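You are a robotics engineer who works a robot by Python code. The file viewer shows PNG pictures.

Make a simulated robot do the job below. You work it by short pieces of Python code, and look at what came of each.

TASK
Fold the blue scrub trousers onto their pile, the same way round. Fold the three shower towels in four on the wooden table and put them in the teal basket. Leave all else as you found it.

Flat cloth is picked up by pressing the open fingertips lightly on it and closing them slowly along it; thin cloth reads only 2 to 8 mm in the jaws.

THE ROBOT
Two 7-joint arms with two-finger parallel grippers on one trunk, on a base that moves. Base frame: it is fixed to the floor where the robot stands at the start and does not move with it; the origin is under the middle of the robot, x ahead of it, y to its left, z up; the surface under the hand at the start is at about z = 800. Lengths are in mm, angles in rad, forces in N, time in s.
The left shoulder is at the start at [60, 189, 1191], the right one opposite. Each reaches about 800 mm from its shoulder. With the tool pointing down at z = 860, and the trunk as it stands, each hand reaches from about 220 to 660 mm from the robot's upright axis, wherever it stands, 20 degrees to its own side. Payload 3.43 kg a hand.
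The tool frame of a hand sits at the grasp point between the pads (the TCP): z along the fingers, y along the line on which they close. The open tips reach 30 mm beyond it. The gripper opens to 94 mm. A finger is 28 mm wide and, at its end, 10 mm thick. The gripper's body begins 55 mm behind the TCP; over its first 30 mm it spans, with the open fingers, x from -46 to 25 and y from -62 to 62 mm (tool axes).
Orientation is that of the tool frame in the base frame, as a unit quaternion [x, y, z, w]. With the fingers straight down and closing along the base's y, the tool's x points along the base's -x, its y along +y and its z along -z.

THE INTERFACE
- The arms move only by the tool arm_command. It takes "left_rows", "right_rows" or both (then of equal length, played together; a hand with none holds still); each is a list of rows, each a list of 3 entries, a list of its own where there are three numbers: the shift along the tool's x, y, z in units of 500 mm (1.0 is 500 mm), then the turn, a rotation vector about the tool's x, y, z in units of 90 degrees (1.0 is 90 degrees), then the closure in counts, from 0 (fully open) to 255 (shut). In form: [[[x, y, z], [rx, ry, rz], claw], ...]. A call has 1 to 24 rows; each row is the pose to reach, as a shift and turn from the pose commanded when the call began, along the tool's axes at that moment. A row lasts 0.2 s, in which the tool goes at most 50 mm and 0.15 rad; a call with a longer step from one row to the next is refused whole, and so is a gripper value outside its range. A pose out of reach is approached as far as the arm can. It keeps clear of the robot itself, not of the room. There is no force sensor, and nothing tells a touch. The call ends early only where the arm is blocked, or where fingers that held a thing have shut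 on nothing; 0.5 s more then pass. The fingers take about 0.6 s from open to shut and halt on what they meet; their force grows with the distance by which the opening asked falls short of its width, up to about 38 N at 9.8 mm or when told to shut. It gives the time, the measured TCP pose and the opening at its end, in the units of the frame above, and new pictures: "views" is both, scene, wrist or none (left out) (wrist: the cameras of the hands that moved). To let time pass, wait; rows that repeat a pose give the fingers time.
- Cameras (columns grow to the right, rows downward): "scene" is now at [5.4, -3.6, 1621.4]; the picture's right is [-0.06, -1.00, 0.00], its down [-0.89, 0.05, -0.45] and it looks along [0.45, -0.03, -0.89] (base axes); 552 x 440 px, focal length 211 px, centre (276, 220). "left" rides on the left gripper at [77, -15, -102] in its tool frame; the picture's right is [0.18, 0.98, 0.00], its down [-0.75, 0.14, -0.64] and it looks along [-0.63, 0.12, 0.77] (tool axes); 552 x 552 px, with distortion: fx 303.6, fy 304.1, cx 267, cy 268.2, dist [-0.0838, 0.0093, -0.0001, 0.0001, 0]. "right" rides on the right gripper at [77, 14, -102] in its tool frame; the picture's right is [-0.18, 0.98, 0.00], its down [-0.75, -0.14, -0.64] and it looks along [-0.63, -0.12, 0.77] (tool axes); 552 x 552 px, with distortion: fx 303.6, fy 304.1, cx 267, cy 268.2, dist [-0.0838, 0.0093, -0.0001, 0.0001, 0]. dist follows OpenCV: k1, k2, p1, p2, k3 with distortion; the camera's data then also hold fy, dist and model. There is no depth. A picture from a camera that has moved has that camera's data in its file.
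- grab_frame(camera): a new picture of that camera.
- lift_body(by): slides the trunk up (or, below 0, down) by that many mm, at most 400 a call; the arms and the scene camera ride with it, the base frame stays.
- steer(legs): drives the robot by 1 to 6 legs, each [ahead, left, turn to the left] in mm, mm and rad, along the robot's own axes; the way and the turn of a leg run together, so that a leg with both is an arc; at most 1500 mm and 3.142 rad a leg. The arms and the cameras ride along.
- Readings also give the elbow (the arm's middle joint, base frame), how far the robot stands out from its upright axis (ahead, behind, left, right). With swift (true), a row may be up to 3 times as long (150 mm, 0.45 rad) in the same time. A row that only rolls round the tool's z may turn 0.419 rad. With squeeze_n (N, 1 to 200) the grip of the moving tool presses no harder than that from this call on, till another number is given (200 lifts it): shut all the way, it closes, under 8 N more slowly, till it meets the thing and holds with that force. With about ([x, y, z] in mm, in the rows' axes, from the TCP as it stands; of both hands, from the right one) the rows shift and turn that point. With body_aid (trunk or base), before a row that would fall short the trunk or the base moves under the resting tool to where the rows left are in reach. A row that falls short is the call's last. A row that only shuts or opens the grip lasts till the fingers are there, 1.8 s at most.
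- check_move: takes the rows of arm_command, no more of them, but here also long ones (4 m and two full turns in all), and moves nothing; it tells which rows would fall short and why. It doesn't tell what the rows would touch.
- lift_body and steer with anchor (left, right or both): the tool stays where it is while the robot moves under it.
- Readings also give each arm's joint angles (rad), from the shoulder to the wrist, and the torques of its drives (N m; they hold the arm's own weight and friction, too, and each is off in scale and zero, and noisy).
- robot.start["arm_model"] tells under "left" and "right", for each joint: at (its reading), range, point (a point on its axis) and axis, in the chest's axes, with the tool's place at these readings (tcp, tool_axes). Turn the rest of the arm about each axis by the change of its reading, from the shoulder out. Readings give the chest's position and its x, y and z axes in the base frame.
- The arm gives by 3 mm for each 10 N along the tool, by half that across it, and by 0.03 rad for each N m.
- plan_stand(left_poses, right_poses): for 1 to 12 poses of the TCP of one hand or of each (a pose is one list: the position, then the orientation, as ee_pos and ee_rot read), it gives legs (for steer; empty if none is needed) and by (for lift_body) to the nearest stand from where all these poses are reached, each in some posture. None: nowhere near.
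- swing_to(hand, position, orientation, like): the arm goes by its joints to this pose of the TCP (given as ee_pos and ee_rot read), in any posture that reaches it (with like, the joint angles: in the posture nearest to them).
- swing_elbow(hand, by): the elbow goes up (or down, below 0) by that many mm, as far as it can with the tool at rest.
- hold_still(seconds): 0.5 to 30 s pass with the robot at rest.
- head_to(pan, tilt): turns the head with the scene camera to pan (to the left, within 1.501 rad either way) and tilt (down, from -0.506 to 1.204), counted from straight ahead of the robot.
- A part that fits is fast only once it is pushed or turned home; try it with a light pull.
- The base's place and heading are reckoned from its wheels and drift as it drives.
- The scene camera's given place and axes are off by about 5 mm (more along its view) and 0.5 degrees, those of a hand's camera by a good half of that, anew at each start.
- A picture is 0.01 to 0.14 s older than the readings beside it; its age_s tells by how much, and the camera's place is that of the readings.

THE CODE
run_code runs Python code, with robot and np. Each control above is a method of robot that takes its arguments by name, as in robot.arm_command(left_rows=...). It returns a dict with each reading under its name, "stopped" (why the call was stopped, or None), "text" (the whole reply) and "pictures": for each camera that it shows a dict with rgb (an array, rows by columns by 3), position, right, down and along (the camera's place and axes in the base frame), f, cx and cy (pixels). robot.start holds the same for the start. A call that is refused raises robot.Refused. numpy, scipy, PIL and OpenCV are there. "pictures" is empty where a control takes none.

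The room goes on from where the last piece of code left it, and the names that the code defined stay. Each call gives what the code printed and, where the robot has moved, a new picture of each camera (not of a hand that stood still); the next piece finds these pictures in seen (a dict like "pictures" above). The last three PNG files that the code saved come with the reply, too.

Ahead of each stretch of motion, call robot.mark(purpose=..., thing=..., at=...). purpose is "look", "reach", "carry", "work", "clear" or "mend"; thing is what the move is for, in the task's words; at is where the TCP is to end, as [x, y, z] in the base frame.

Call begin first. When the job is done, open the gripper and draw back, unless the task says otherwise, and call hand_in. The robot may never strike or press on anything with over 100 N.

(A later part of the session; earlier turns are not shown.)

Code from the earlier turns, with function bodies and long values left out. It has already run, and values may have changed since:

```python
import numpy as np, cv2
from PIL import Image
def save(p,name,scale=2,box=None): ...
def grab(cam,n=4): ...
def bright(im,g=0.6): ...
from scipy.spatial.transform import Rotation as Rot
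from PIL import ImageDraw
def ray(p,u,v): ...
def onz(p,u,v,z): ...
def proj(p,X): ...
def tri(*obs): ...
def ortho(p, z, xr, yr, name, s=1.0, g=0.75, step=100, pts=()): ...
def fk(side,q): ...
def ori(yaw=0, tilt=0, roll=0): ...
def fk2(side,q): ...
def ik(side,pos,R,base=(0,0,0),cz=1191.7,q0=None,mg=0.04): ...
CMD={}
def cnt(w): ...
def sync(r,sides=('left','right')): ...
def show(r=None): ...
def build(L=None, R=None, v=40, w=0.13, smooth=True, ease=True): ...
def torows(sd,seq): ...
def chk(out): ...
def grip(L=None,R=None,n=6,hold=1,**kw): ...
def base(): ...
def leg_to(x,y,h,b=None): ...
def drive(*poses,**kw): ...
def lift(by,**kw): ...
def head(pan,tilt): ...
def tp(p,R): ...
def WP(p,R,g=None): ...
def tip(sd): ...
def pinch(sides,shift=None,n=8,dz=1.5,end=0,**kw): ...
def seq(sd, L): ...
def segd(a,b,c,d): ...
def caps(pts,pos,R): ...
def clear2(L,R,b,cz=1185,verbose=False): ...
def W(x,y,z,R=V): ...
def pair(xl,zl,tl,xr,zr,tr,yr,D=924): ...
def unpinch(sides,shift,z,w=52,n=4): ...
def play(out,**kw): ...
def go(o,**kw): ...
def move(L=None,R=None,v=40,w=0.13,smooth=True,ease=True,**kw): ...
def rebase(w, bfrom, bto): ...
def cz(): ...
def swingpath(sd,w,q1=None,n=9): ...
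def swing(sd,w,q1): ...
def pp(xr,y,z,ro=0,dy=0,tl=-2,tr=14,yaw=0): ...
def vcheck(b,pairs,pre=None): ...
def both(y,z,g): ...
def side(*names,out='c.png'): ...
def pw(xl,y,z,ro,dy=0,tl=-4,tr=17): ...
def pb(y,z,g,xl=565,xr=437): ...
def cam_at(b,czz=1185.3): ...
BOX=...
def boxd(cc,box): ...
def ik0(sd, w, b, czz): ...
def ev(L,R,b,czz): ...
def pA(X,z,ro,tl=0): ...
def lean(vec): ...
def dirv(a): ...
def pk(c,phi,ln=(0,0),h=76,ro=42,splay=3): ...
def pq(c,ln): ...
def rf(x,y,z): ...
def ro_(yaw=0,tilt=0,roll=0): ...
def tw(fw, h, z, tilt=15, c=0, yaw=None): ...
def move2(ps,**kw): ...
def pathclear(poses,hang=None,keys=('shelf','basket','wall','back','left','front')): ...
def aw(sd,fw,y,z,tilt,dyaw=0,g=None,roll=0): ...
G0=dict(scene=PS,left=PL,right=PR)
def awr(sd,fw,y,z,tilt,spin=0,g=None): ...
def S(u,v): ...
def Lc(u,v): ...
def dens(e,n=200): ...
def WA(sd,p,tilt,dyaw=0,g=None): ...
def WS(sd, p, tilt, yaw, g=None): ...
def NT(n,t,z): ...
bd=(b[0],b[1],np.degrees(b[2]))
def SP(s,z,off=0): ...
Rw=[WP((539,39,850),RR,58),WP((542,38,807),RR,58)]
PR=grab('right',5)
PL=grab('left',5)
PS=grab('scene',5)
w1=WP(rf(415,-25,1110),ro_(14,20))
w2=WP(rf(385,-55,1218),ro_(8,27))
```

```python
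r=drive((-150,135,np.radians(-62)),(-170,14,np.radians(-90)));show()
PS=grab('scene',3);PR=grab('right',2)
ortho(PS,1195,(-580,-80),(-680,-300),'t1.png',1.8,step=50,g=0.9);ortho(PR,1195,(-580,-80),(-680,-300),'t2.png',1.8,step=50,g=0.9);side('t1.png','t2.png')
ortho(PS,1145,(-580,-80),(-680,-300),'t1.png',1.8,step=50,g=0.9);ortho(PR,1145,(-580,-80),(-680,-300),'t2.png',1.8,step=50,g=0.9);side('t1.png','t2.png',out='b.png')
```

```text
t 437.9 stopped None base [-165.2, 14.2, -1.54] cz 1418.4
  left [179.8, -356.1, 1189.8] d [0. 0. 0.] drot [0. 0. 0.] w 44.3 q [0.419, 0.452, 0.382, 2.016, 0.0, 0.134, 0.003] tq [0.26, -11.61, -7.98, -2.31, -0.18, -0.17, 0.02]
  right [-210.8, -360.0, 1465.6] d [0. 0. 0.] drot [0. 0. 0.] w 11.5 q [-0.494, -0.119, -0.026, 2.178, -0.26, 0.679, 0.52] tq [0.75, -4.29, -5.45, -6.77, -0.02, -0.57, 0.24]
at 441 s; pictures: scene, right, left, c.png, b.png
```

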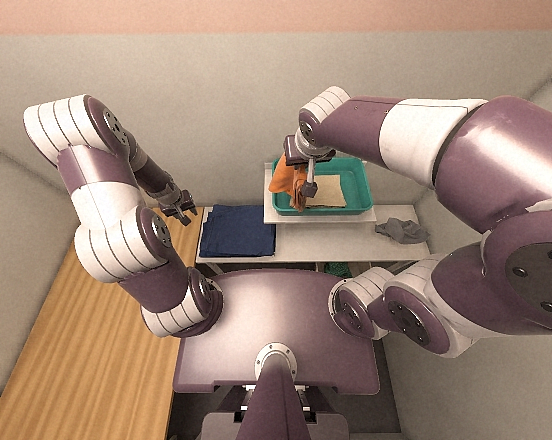

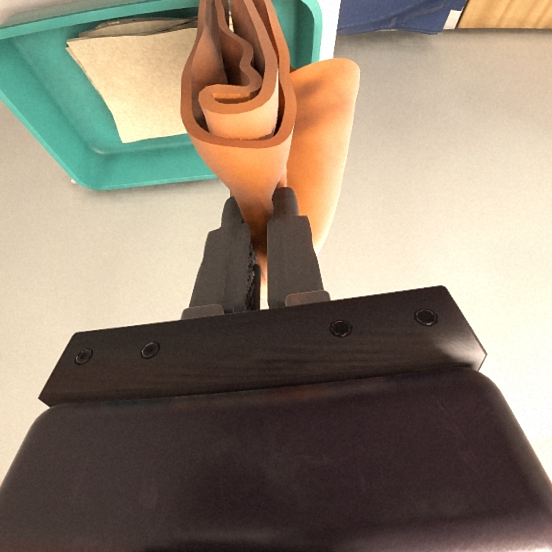

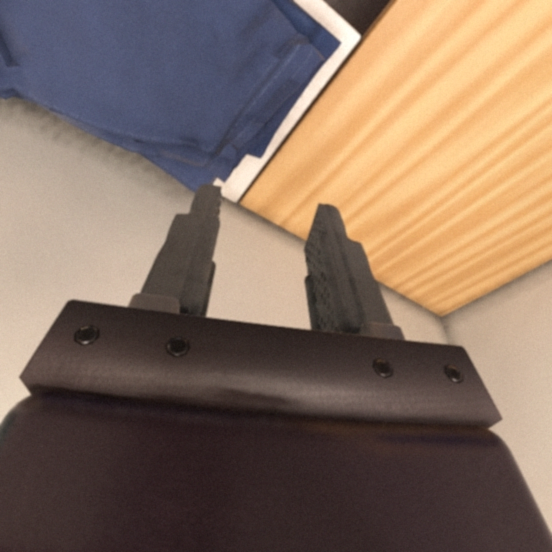

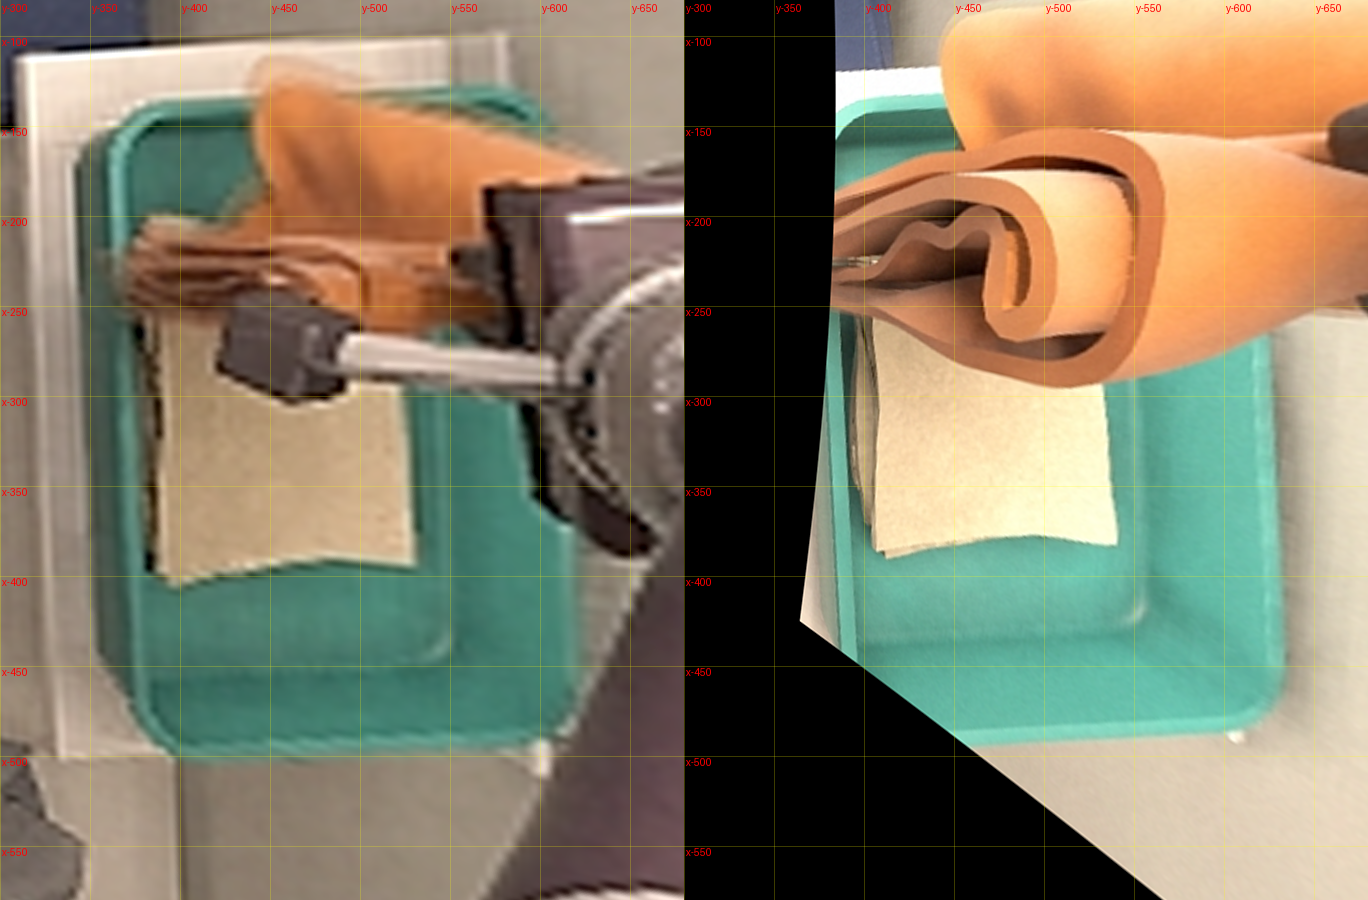

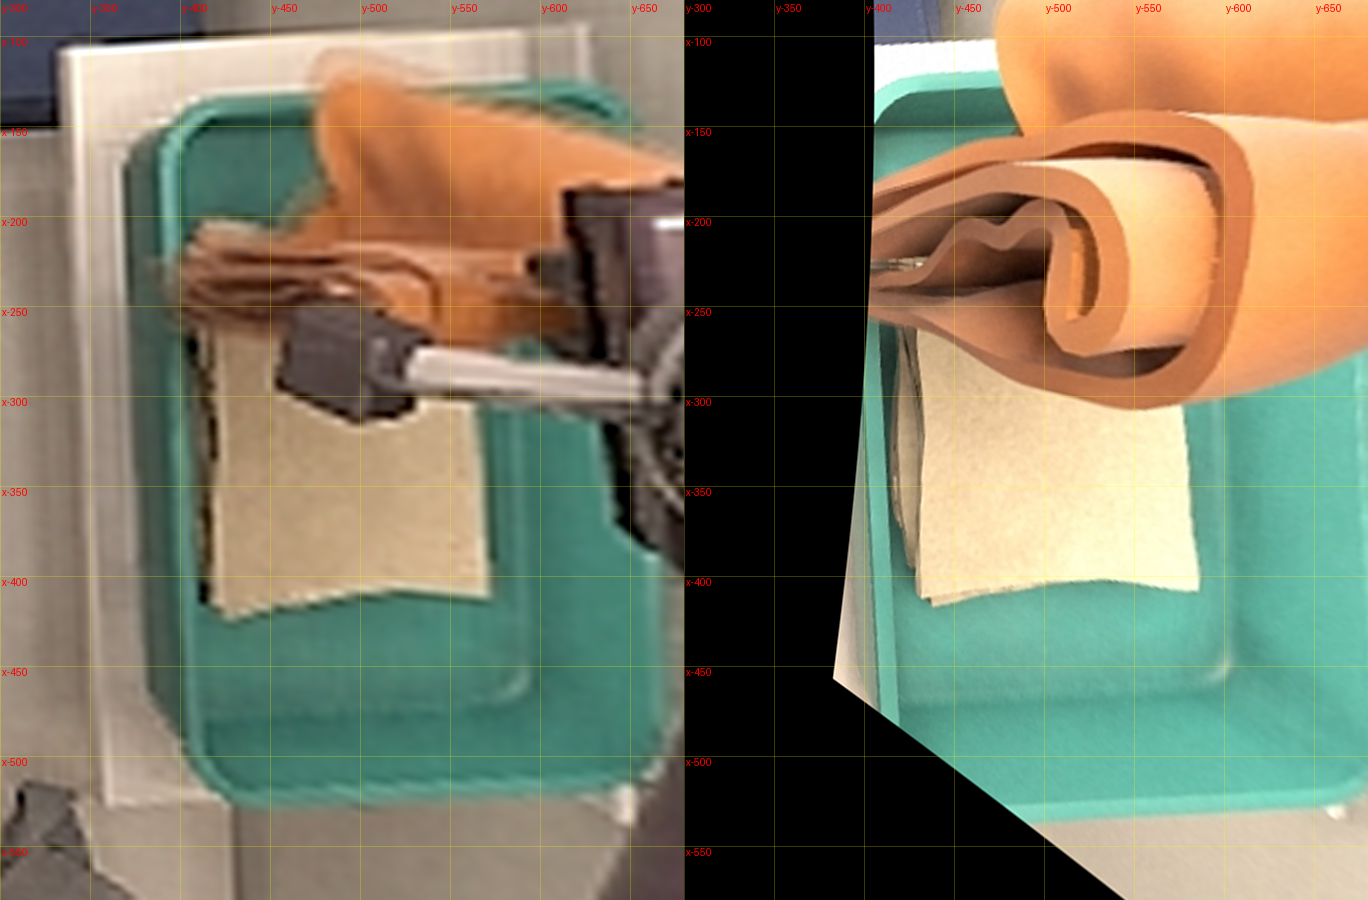

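```python
Rw=[WP((-225,-430,1442),ori(-85,27)),WP((-232,-497,1425),ori(-88,25)),WP((-233,-503,1368),ori(-93,22)),WP((-256,-504,1315),ori(-94,21)),WP((-326,-504,1232),ori(-91,18)),WP((-378,-504,1174),ori(-89,16,3))]
b=base();bd=(b[0],b[1],np.degrees(b[2]))
for w in Rw: print(ev(CMD['left'],w,bd,cz()))
robot.mark(purpose="carry",thing="orange shower towel (into the teal basket)",at=[float(a) for a in Rw[-1][0]])
move(R=Rw,v=24,w=0.1);show()
PS=grab('scene',3);PR=grab('right',2);save(PS,'a.png',7,(255,135,395,235))
```

```text
{'err': [0, 0], 'arms': 238, 'shelf': 236, 'wall': 178, 'q': [[-0.0, 0.2, 0.0], [-0.2, 0.7, 0.5]]}
{'err': [0, 0], 'arms': 237, 'shelf': 219, 'wall': 110, 'q': [[-0.0, 0.2, 0.0], [-0.2, 0.7, 0.4]]}
{'err': [0, 0], 'arms': 237, 'shelf': 162, 'wall': 104, 'q': [[-0.0, 0.2, 0.0], [-0.2, 0.7, 0.5]]}
{'err': [0, 0], 'arms': 237, 'shelf': 109, 'wall': 103, 'q': [[-0.0, 0.2, 0.0], [-0.2, 0.5, 0.5]]}
{'err': [0, 0], 'arms': 238, 'shelf': 27, 'wall': 102, 'q': [[-0.0, 0.2, 0.0], [-0.1, 0.3, 0.2]]}
{'err': [0, 0], 'arms': 238, 'shelf': -15, 'wall': 102, 'q': [[-0.0, 0.2, 0.0], [0.3, 0.3, -0.4]]}
t 446.4 stopped None base [-165.2, 14.2, -1.54] cz 1418.4
  left [180.0, -355.9, 1189.9] d [0.2 0.2 0.1] drot [0. 0. 0.] w 44.3 q [0.419, 0.452, 0.382, 2.016, 0.0, 0.134, 0.003] tq [-0.04, -11.73, -7.86, -2.21, -0.17, -0.21, 0.0]
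  right [-379.2, -496.0, 1202.5] d [ 0.5 -0.2 -0.3] drot [-0.002 -0.    -0.003] w 11.5 q [0.134, 0.597, 0.286, 1.778, 0.393, 0.222, -0.496] tq [0.21, -11.54, -7.66, -3.87, 0.04, -0.31, 0.04]
at 446 s; pictures: scene, right, a.png
```

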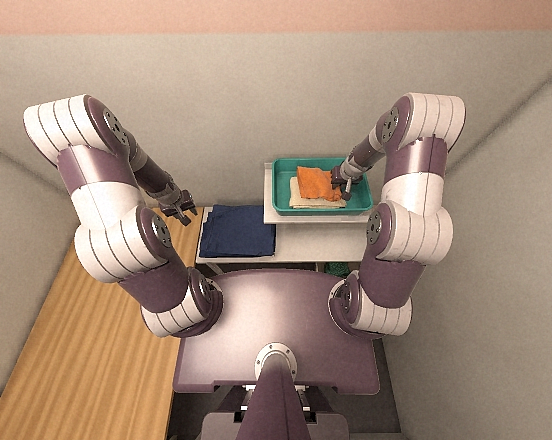

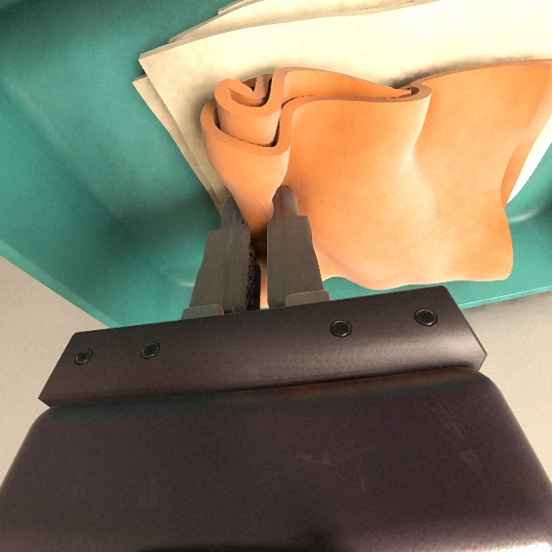

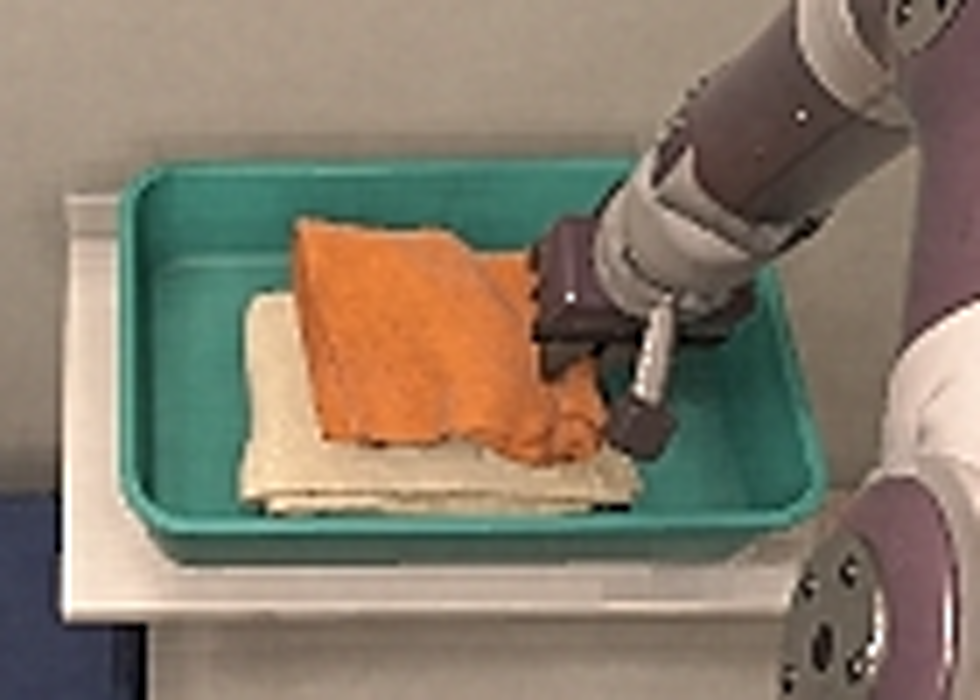

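```python
move(R=[WP((-400,-498,1178),ori(-89,16,3)),WP((-420,-492,1172),ori(-89,16,2))],v=14);show()
PS=grab('scene',3);PR=grab('right',2);save(PS,'a.png',7,(255,135,395,235))
ortho(PR,1155,(-520,-160),(-660,-380),'b.png',2.5,step=50,g=1.1)
```

```text
t 447.5 stopped None base [-165.2, 14.2, -1.54] cz 1418.4
  left [179.9, -355.9, 1189.9] d [0.1 0.2 0.1] drot [0. 0. 0.] w 44.3 q [0.419, 0.452, 0.382, 2.016, 0.002, 0.134, 0.002] tq [-0.04, -11.75, -7.96, -2.41, -0.2, -0.22, 0.01]
  right [-420.4, -484.0, 1200.8] d [ 0.8 -0.2 -0. ] drot [-0.004 -0.001  0.002] w 11.5 q [0.236, 0.562, 0.34, 1.773, 0.463, 0.22, -0.667] tq [0.16, -11.53, -7.83, -3.89, -0.04, -0.39, 0.08]
at 448 s; pictures: scene, right, a.png, b.png
```

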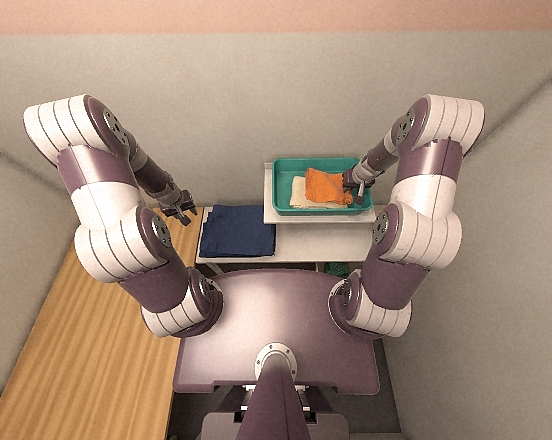

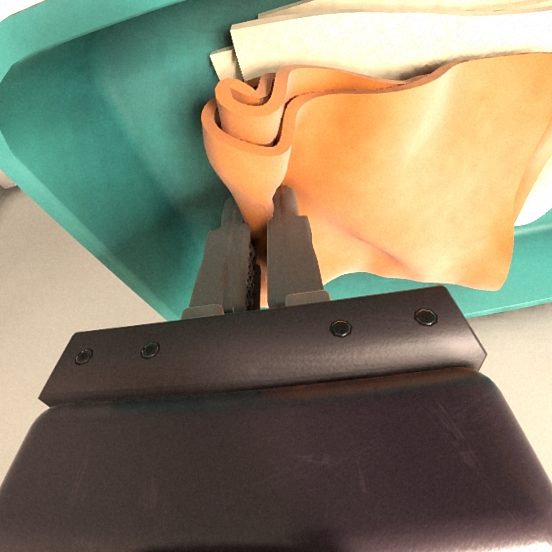

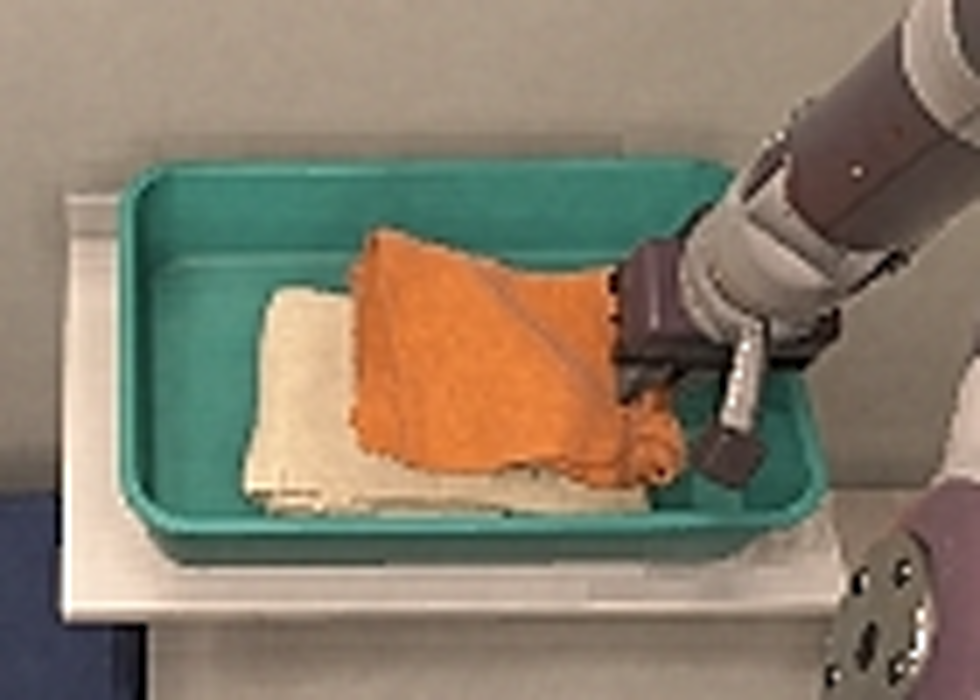

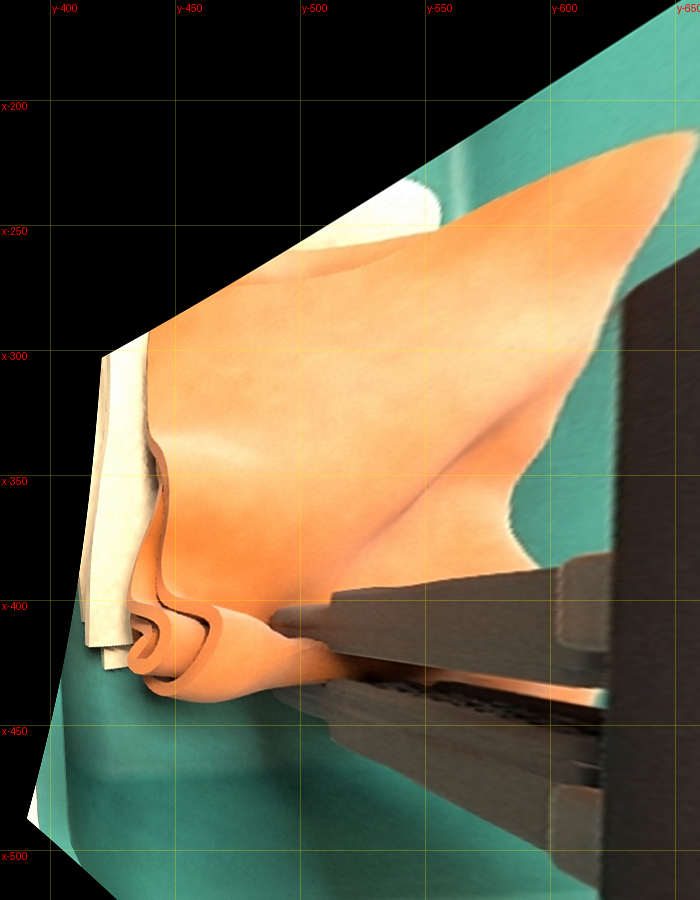

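```python
robot.mark(purpose="clear",thing="orange shower towel (in the teal basket)",at=[-380.,-450.,1310.])
RR=ori(-89,16,2)
o={'right':[WP((-421,-492,1163),RR,0),WP((-424,-492,1161),RR,26),WP((-429,-492,1160),RR,42),WP((-436,-492,1161),RR,44),WP((-439,-492,1178),RR,44),WP((-436,-490,1212),ori(-89,17,1),44),WP((-415,-480,1250),ori(-89,18,0),44),WP((-385,-460,1280),ori(-90,19,0),44)]}
go(o);show()
PS=grab('scene',4);PR=grab('right',3);save(PS,'a.png',7,(255,135,395,235))
ortho(PR,1155,(-520,-160),(-660,-380),'b.png',2.5,step=50,g=1.1)
```

```text
t 450.1 stopped None base [-165.2, 14.2, -1.54] cz 1418.6
  left [180.1, -355.6, 1190.1] d [0.3 0.5 0.3] drot [0. 0. 0.] w 44.3 q [0.419, 0.452, 0.382, 2.016, 0.0, 0.134, 0.003] tq [-0.07, -11.71, -7.85, -2.37, -0.07, -0.23, -0.06]
  right [-383.5, -449.2, 1308.2] d [ 1.5  1.  -0.2] drot [-0.002  0.001 -0.   ] w 45.0 q [0.129, 0.25, 0.223, 2.026, 0.094, 0.311, -0.178] tq [0.16, -9.22, -6.81, -4.8, -0.04, -0.54, 0.12]
at 450 s; pictures: scene, right, a.png, b.png
```

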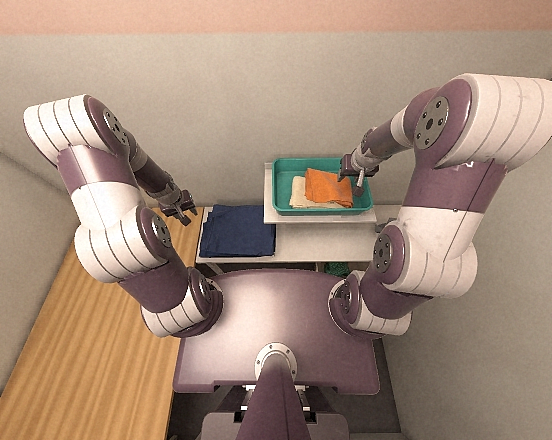

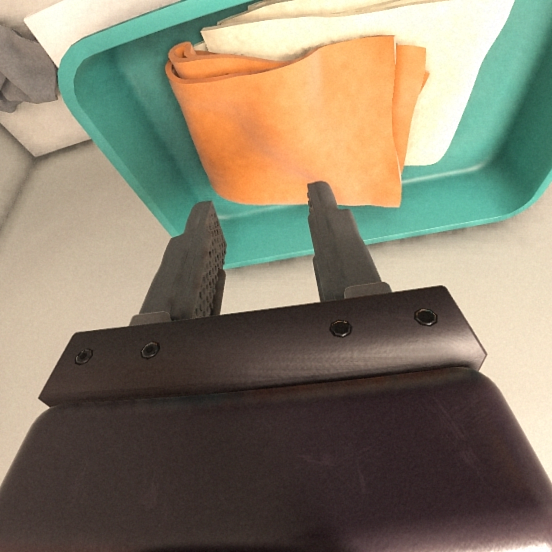

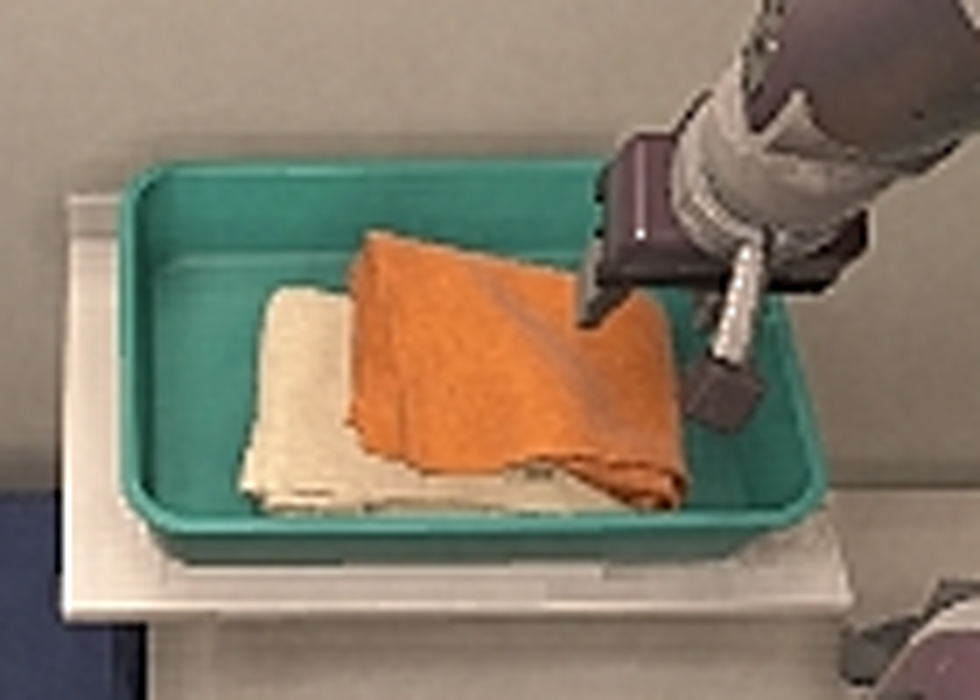

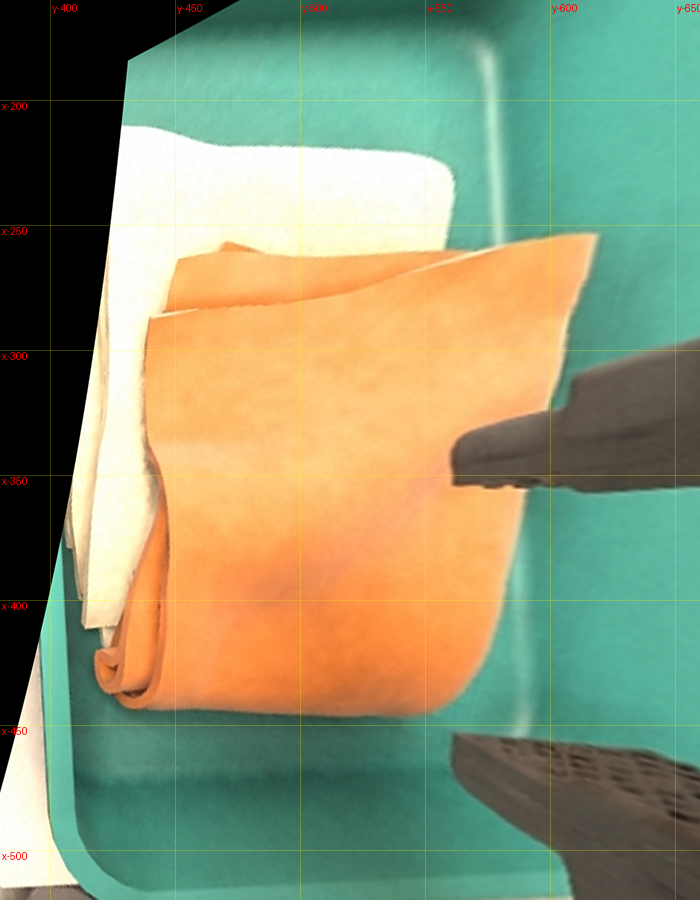

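```python
PS=grab('scene',12)
save(bright(PS['rgb'],0.9),'t1.png',12,(368,208,438,253));save(bright(G0['scene']['rgb'],0.9),'t2.png',12,(308,166,378,211));side('t1.png','t2.png',out='a.png')
save(bright(G0['left']['rgb'][::-1,::-1],1.3),'b.png',8,(552-210,552-105,552-60,552-5))
save(bright(G0['right']['rgb'][::-1,::-1],1.2),'c.png',6,(552-350,552-275,552-150,552-170))
```

```text
at 450 s; pictures: a.png, b.png, c.png
```

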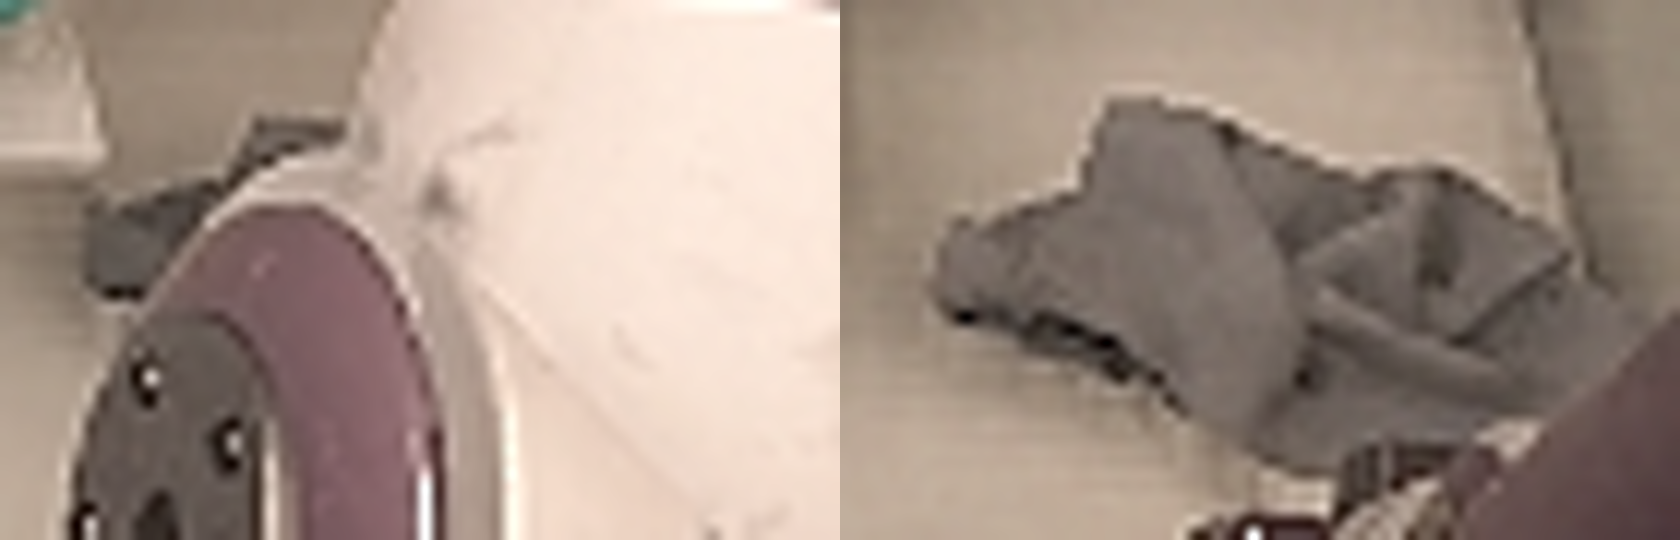

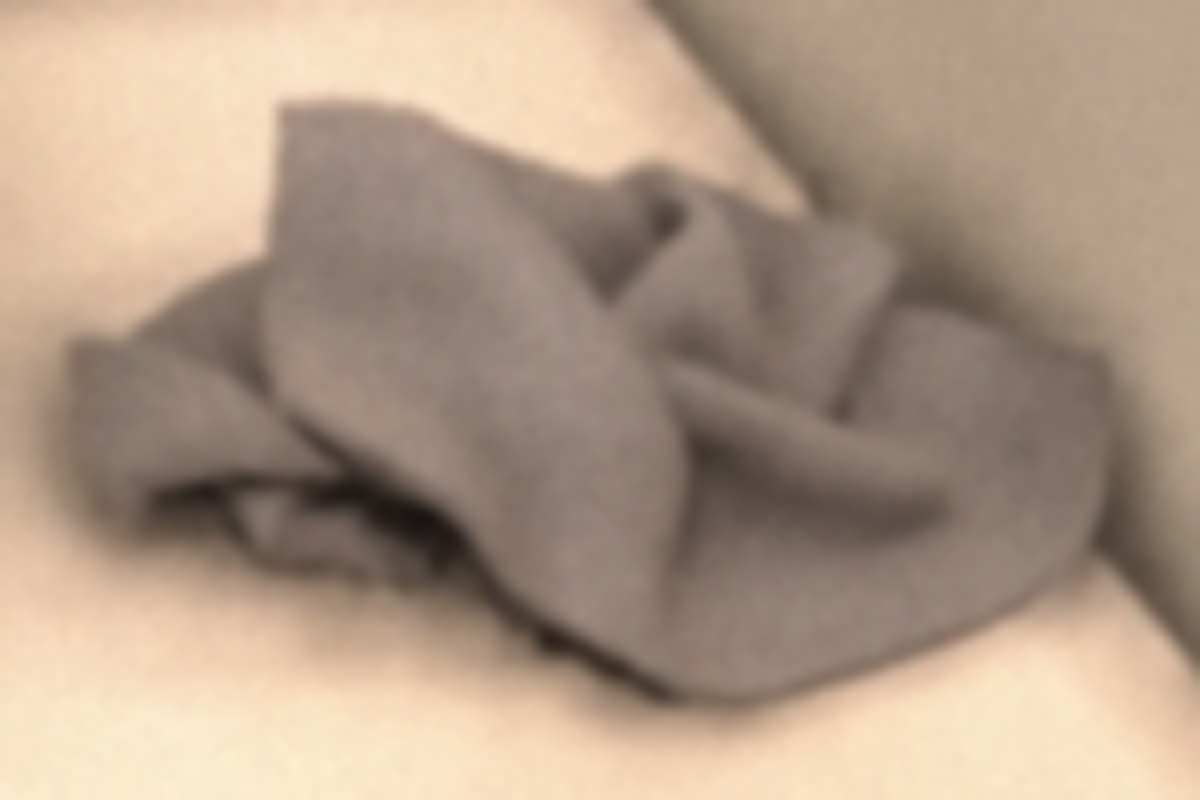

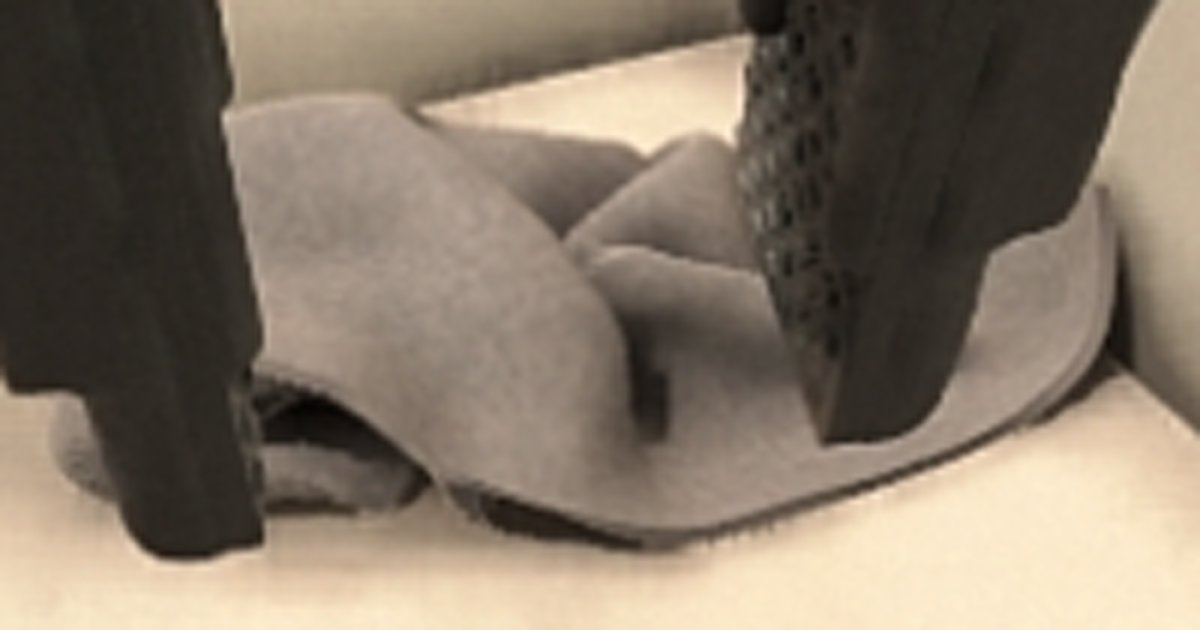

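```python
b=base();bd=(b[0],b[1],np.degrees(b[2]))
for w in [aw('left',275,200,1200,2),aw('left',285,200,1215,4),aw('left',290,190,1230,6)]:
    q,e,pts=ik0('left',w,b,cz());print(q.round(2),round(e),chk(build(L=[w])))
    bb=(-555,22,b[2]);Rb=Rot.from_euler('z',b[2])
    sh=np.array([bb[0]-b[0],bb[1]-b[1],0]);print('  shelf',[round(min(boxd([(c[0]+sh*f-[0,0,dz],c[1]+sh*f-[0,0,dz],c[2]) for c in caps(pts,w[0],w[1])],BOX[k]) for k in('shelf','basket'))) for f,dz in((0.5,0),(0.8,0),(1,0),(1,100),(1,225))])
```

```text
[ 0.05  0.02  0.54  2.37  0.    0.18 -0.  ] 0 every row is in reach
  shelf [100, 103, 104, 84, 71]
[ 0.05 -0.02  0.51  2.37  0.    0.21 -0.  ] 0 every row is in reach
  shelf [93, 95, 97, 80, 65]
[ 0.01 -0.07  0.48  2.39  0.    0.23 -0.  ] 0 every row is in reach
  shelf [93, 95, 96, 81, 65]
at 450 s; pictures: scene
```

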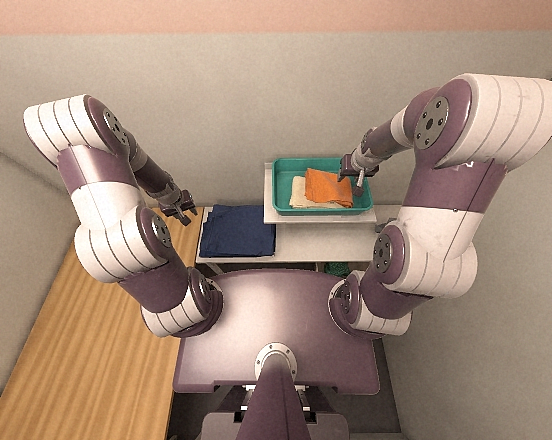

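```python
robot.mark(purpose="reach",thing="grey shower towel",at=[-760.,-550.,850.])
move(L=[aw('left',330,270,1180,5),aw('left',275,200,1200,2)],v=38)
legs=[(-550,26,np.radians(-89))];pc=pathclear(legs);print(pc)
assert min(pc.values())>35
r=drive(*legs);show()
print(ev((CMD['left'][0]-[0,0,225],CMD['left'][1]),(CMD['right'][0]-[0,0,225],CMD['right'][1]),(base()[0],base()[1],np.degrees(base()[2])),cz()-225))
```

```text
{'shelf': 122, 'basket': 74, 'wall': 148, 'back': 66, 'left': 555, 'front': 800}
t 454.3 stopped None base [-549.0, 28.4, -1.543] cz 1417.5
  left [-340.8, -242.6, 1230.2] d [0. 0. 0.] drot [0. 0. 0.] w 44.3 q [0.049, 0.037, 0.515, 2.386, 0.0, 0.166, 0.003] tq [0.42, -6.81, -6.59, -1.78, -0.02, -0.04, -0.07]
  right [-769.5, -435.2, 1308.5] d [0. 0. 0.] drot [0. 0. 0.] w 45.0 q [0.129, 0.279, 0.164, 2.061, 0.096, 0.307, -0.18] tq [0.47, -9.03, -6.79, -4.9, -0.06, -0.51, 0.11]
{'err': [0, 0], 'arms': 238, 'shelf': 74, 'wall': 161, 'q': [[0.0, 0.2, -0.0], [0.1, 0.3, -0.2]]}
at 454 s; pictures: scene, right, left
```

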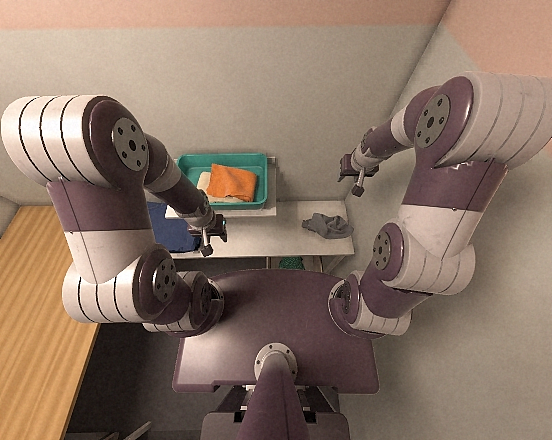

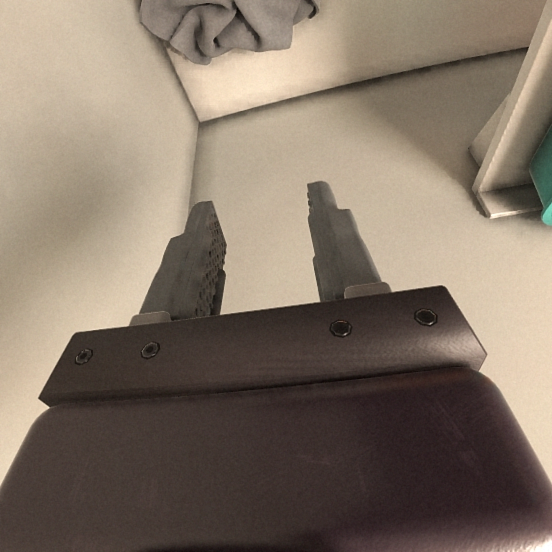

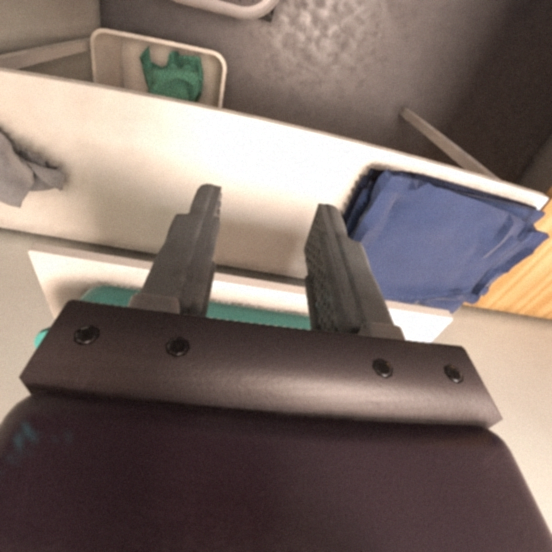

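```python
G1=dict(scene=grab('scene',4),left=grab('left',3),right=grab('right',3))
lift(-225);show()
PS=grab('scene',6);PL=grab('left',4);PR=grab('right',6)
save(bright(PR['rgb'][::-1,::-1],0.75),'a.png',4,(552-380,552-170,552-90,552))
```

```text
t 457.6 stopped None base [-549.3, 28.4, -1.543] cz 1192.7
  left [-343.1, -242.8, 1005.7] d [0. 0. 0.] drot [0. 0. 0.] w 44.3 q [0.047, 0.038, 0.511, 2.389, 0.0, 0.166, 0.005] tq [0.11, -6.32, -6.24, -1.95, -0.16, -0.11, -0.04]
  right [-771.9, -435.1, 1084.2] d [0. 0. 0.] drot [0. 0. 0.] w 45.0 q [0.129, 0.272, 0.173, 2.056, 0.096, 0.311, -0.182] tq [0.4, -8.53, -6.72, -5.03, 0.03, -0.55, 0.06]
at 458 s; pictures: scene, right, left, a.png
```

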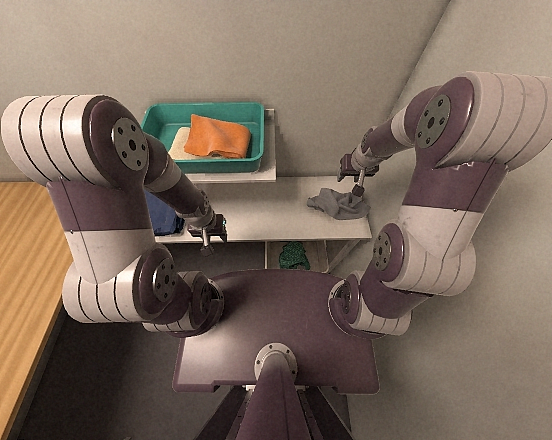

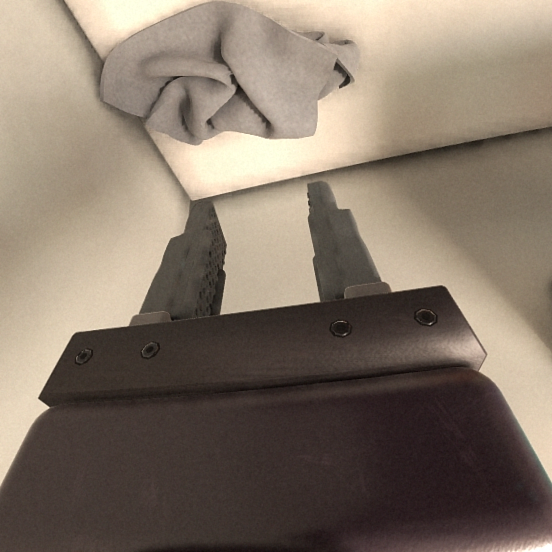

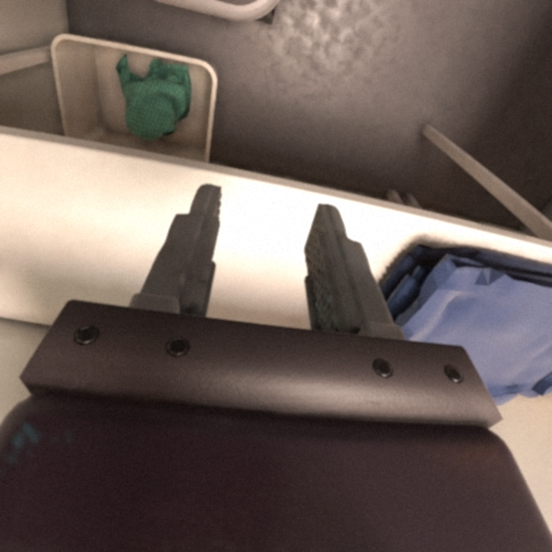

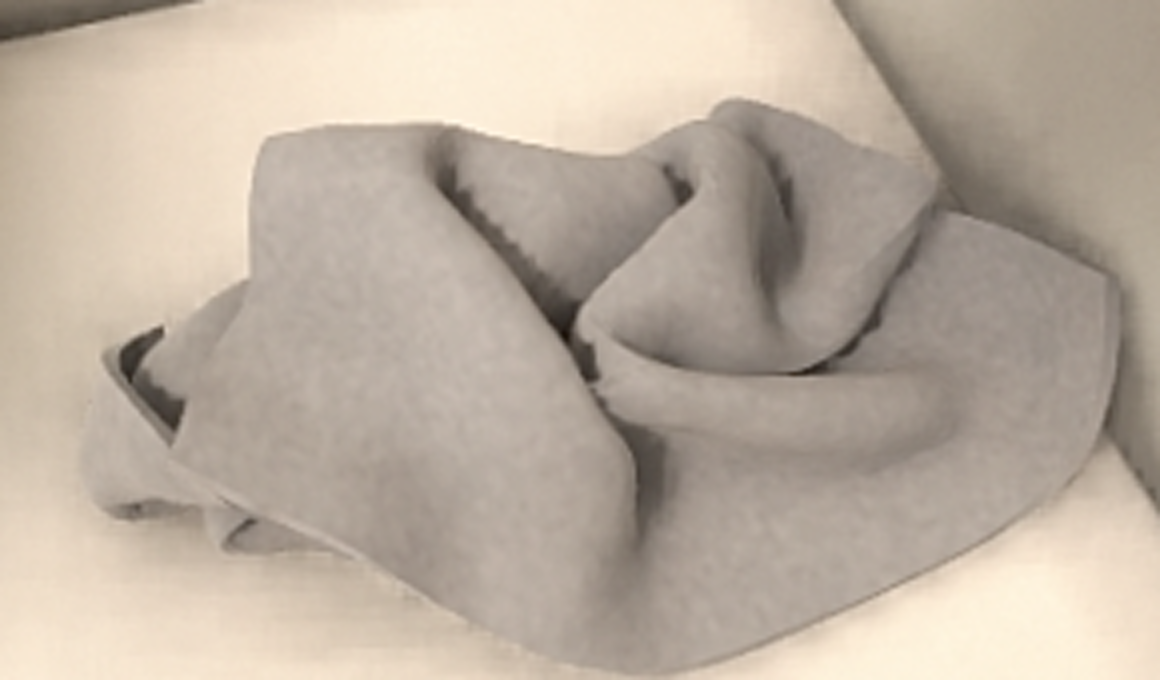

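```python
for z in(805,820,835,850): print(z,onz(PR,336.4,55.6,z).round(0))
def withpts(p,name,scale,box,g,pts,flip=False):
    im=bright(p['rgb'],g)[box[1]:box[3],box[0]:box[2]];im=cv2.resize(im,None,fx=scale,fy=scale,interpolation=cv2.INTER_CUBIC)
    I=Image.fromarray(im);D=ImageDraw.Draw(I)
    for q in pts:
        u,v=proj(p,np.array(q,float));x=(u-box[0]+0.5)*scale;y=(v-box[1]+0.5)*scale;D.ellipse([x-3,y-3,x+3,y+3],outline=(255,0,0))
    if flip: I=I.rotate(180)
    I.save(name)
pts=[onz(PR,336.4,55.6,z) for z in(805,820,835,850,865)]
withpts(G1['left'],'t1.png',7,(0,115,85,220),1.1,pts,True);withpts(PS,'t2.png',11,(300,175,375,230),0.7,pts);side('t1.png','t2.png',out='a.png')
withpts(G1['right'],'b.png',5,(130,0,340,80),0.75,pts,True)
withpts(G0['left'],'c.png',8,(60,5,210,105),1.3,pts,True)
```

```text
805 [-690. -491.  805.]
820 [-693. -484.  820.]
835 [-695. -478.  835.]
850 [-698. -471.  850.]
at 458 s; pictures: a.png, b.png, c.png
```

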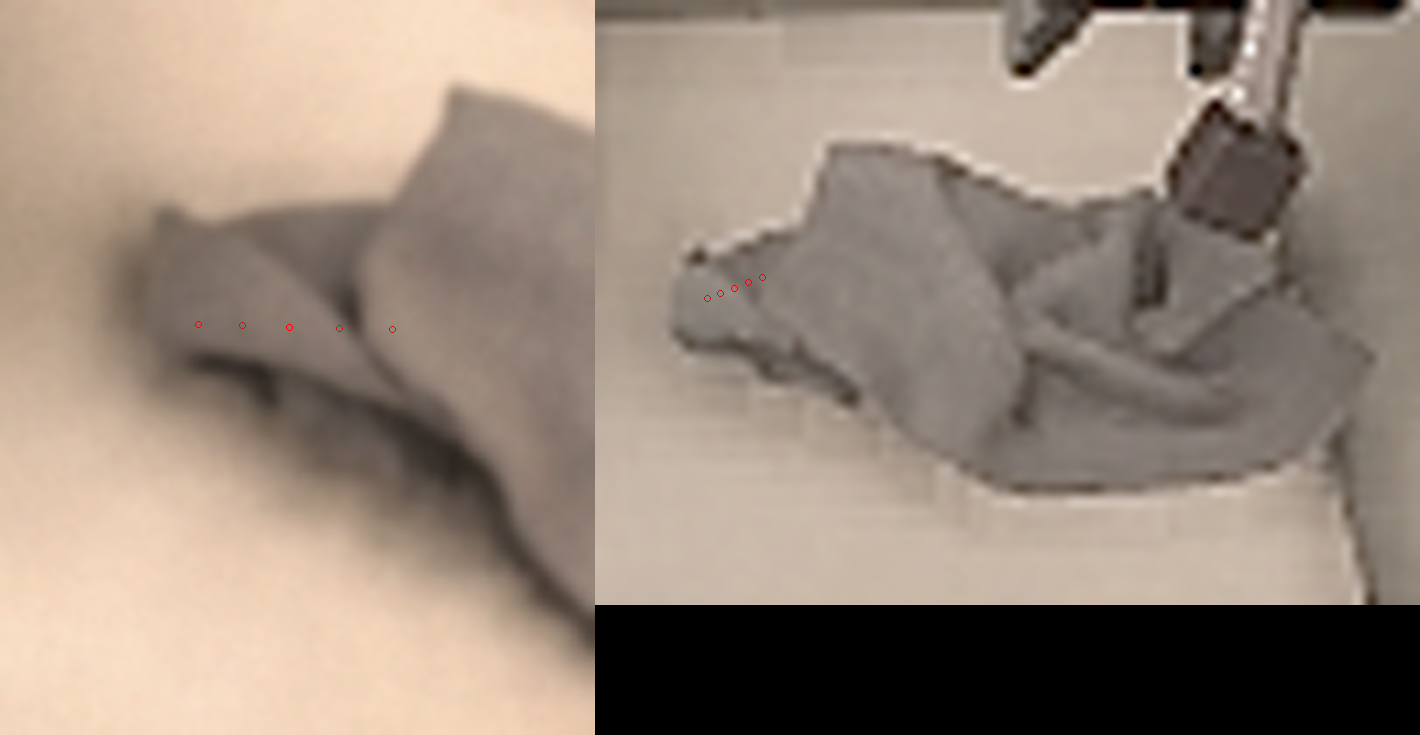

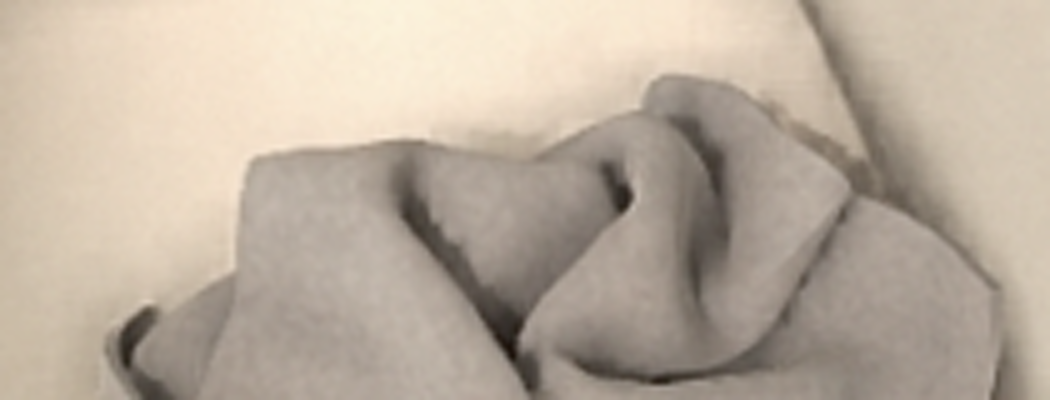

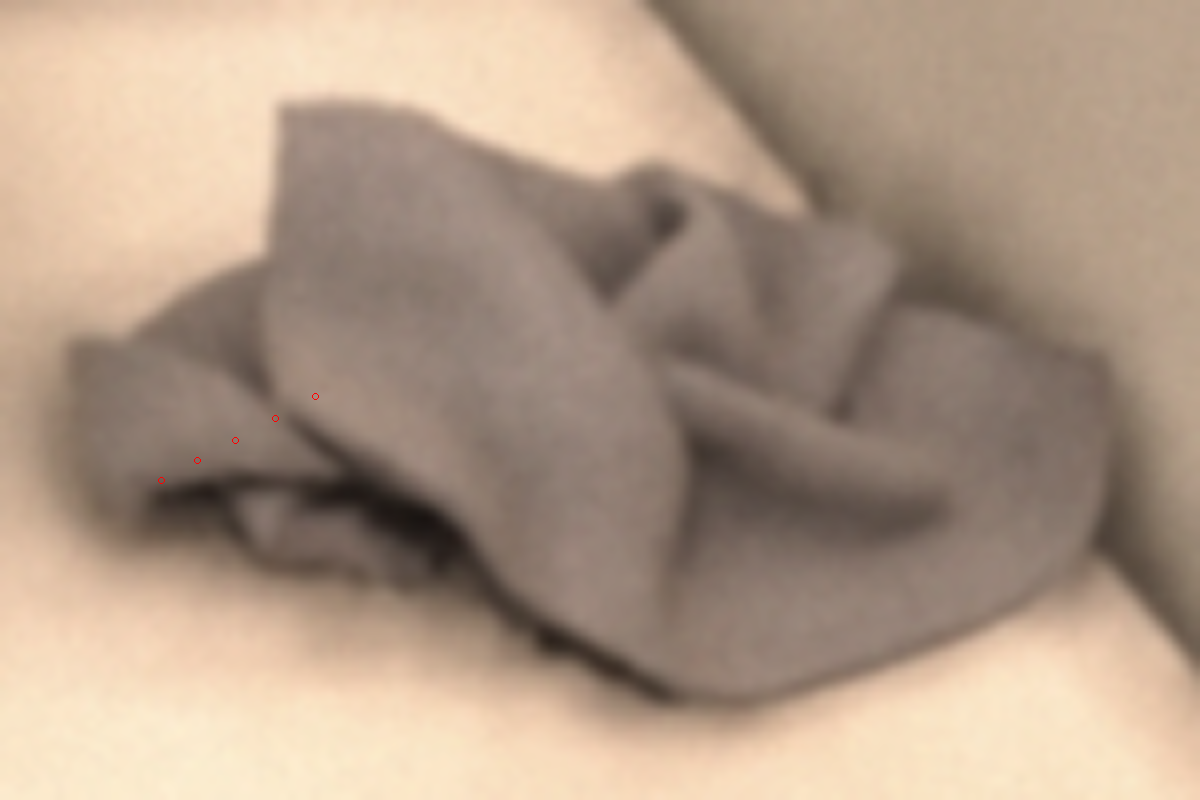

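```python
b=base();bd=(b[0],b[1],np.degrees(b[2]))
Rw=[WP((-725,-455,985),ori(-82,17,-4),44),WP((-685,-462,925),ori(-75,16,-8),44)]
for w in Rw: print(ev(CMD['left'],w,bd,cz()))
G2=dict(scene=PS,right=PR)
robot.mark(purpose="reach",thing="grey shower towel",at=[-700.,-470.,875.])
move(R=Rw,v=30);show()
PR=grab('right',6)
pts=[onz(G2['right'],336.4,55.6,z) for z in(805,820,835,850,865,880)]
withpts(PR,'a.png',3,(40,0,420,260),0.75,pts,True)
```

```text
{'err': [0, 0], 'arms': 238, 'shelf': 74, 'wall': 151, 'q': [[-0.0, 0.2, 0.0], [-0.2, 0.2, 0.1]]}
{'err': [0, 0], 'arms': 230, 'shelf': 73, 'wall': 144, 'q': [[-0.0, 0.2, 0.0], [-0.5, 0.2, 0.5]]}
t 459.3 stopped None base [-549.3, 28.4, -1.543] cz 1192.7
  left [-343.0, -242.8, 1005.4] d [ 0.1  0.  -0.3] drot [0. 0. 0.] w 44.3 q [0.047, 0.04, 0.511, 2.389, 0.0, 0.164, 0.005] tq [-0.18, -6.84, -6.27, -1.5, -0.13, -0.04, -0.02]
  right [-683.0, -452.8, 952.9] d [ 0.1  0.2 -0.7] drot [ 0.004 -0.    -0.001] w 45.0 q [-0.161, 0.422, 0.649, 1.66, -0.763, 0.169, 0.681] tq [0.79, -11.32, -8.17, -3.78, 0.02, -0.35, 0.03]
at 459 s; pictures: scene, right, a.png
```

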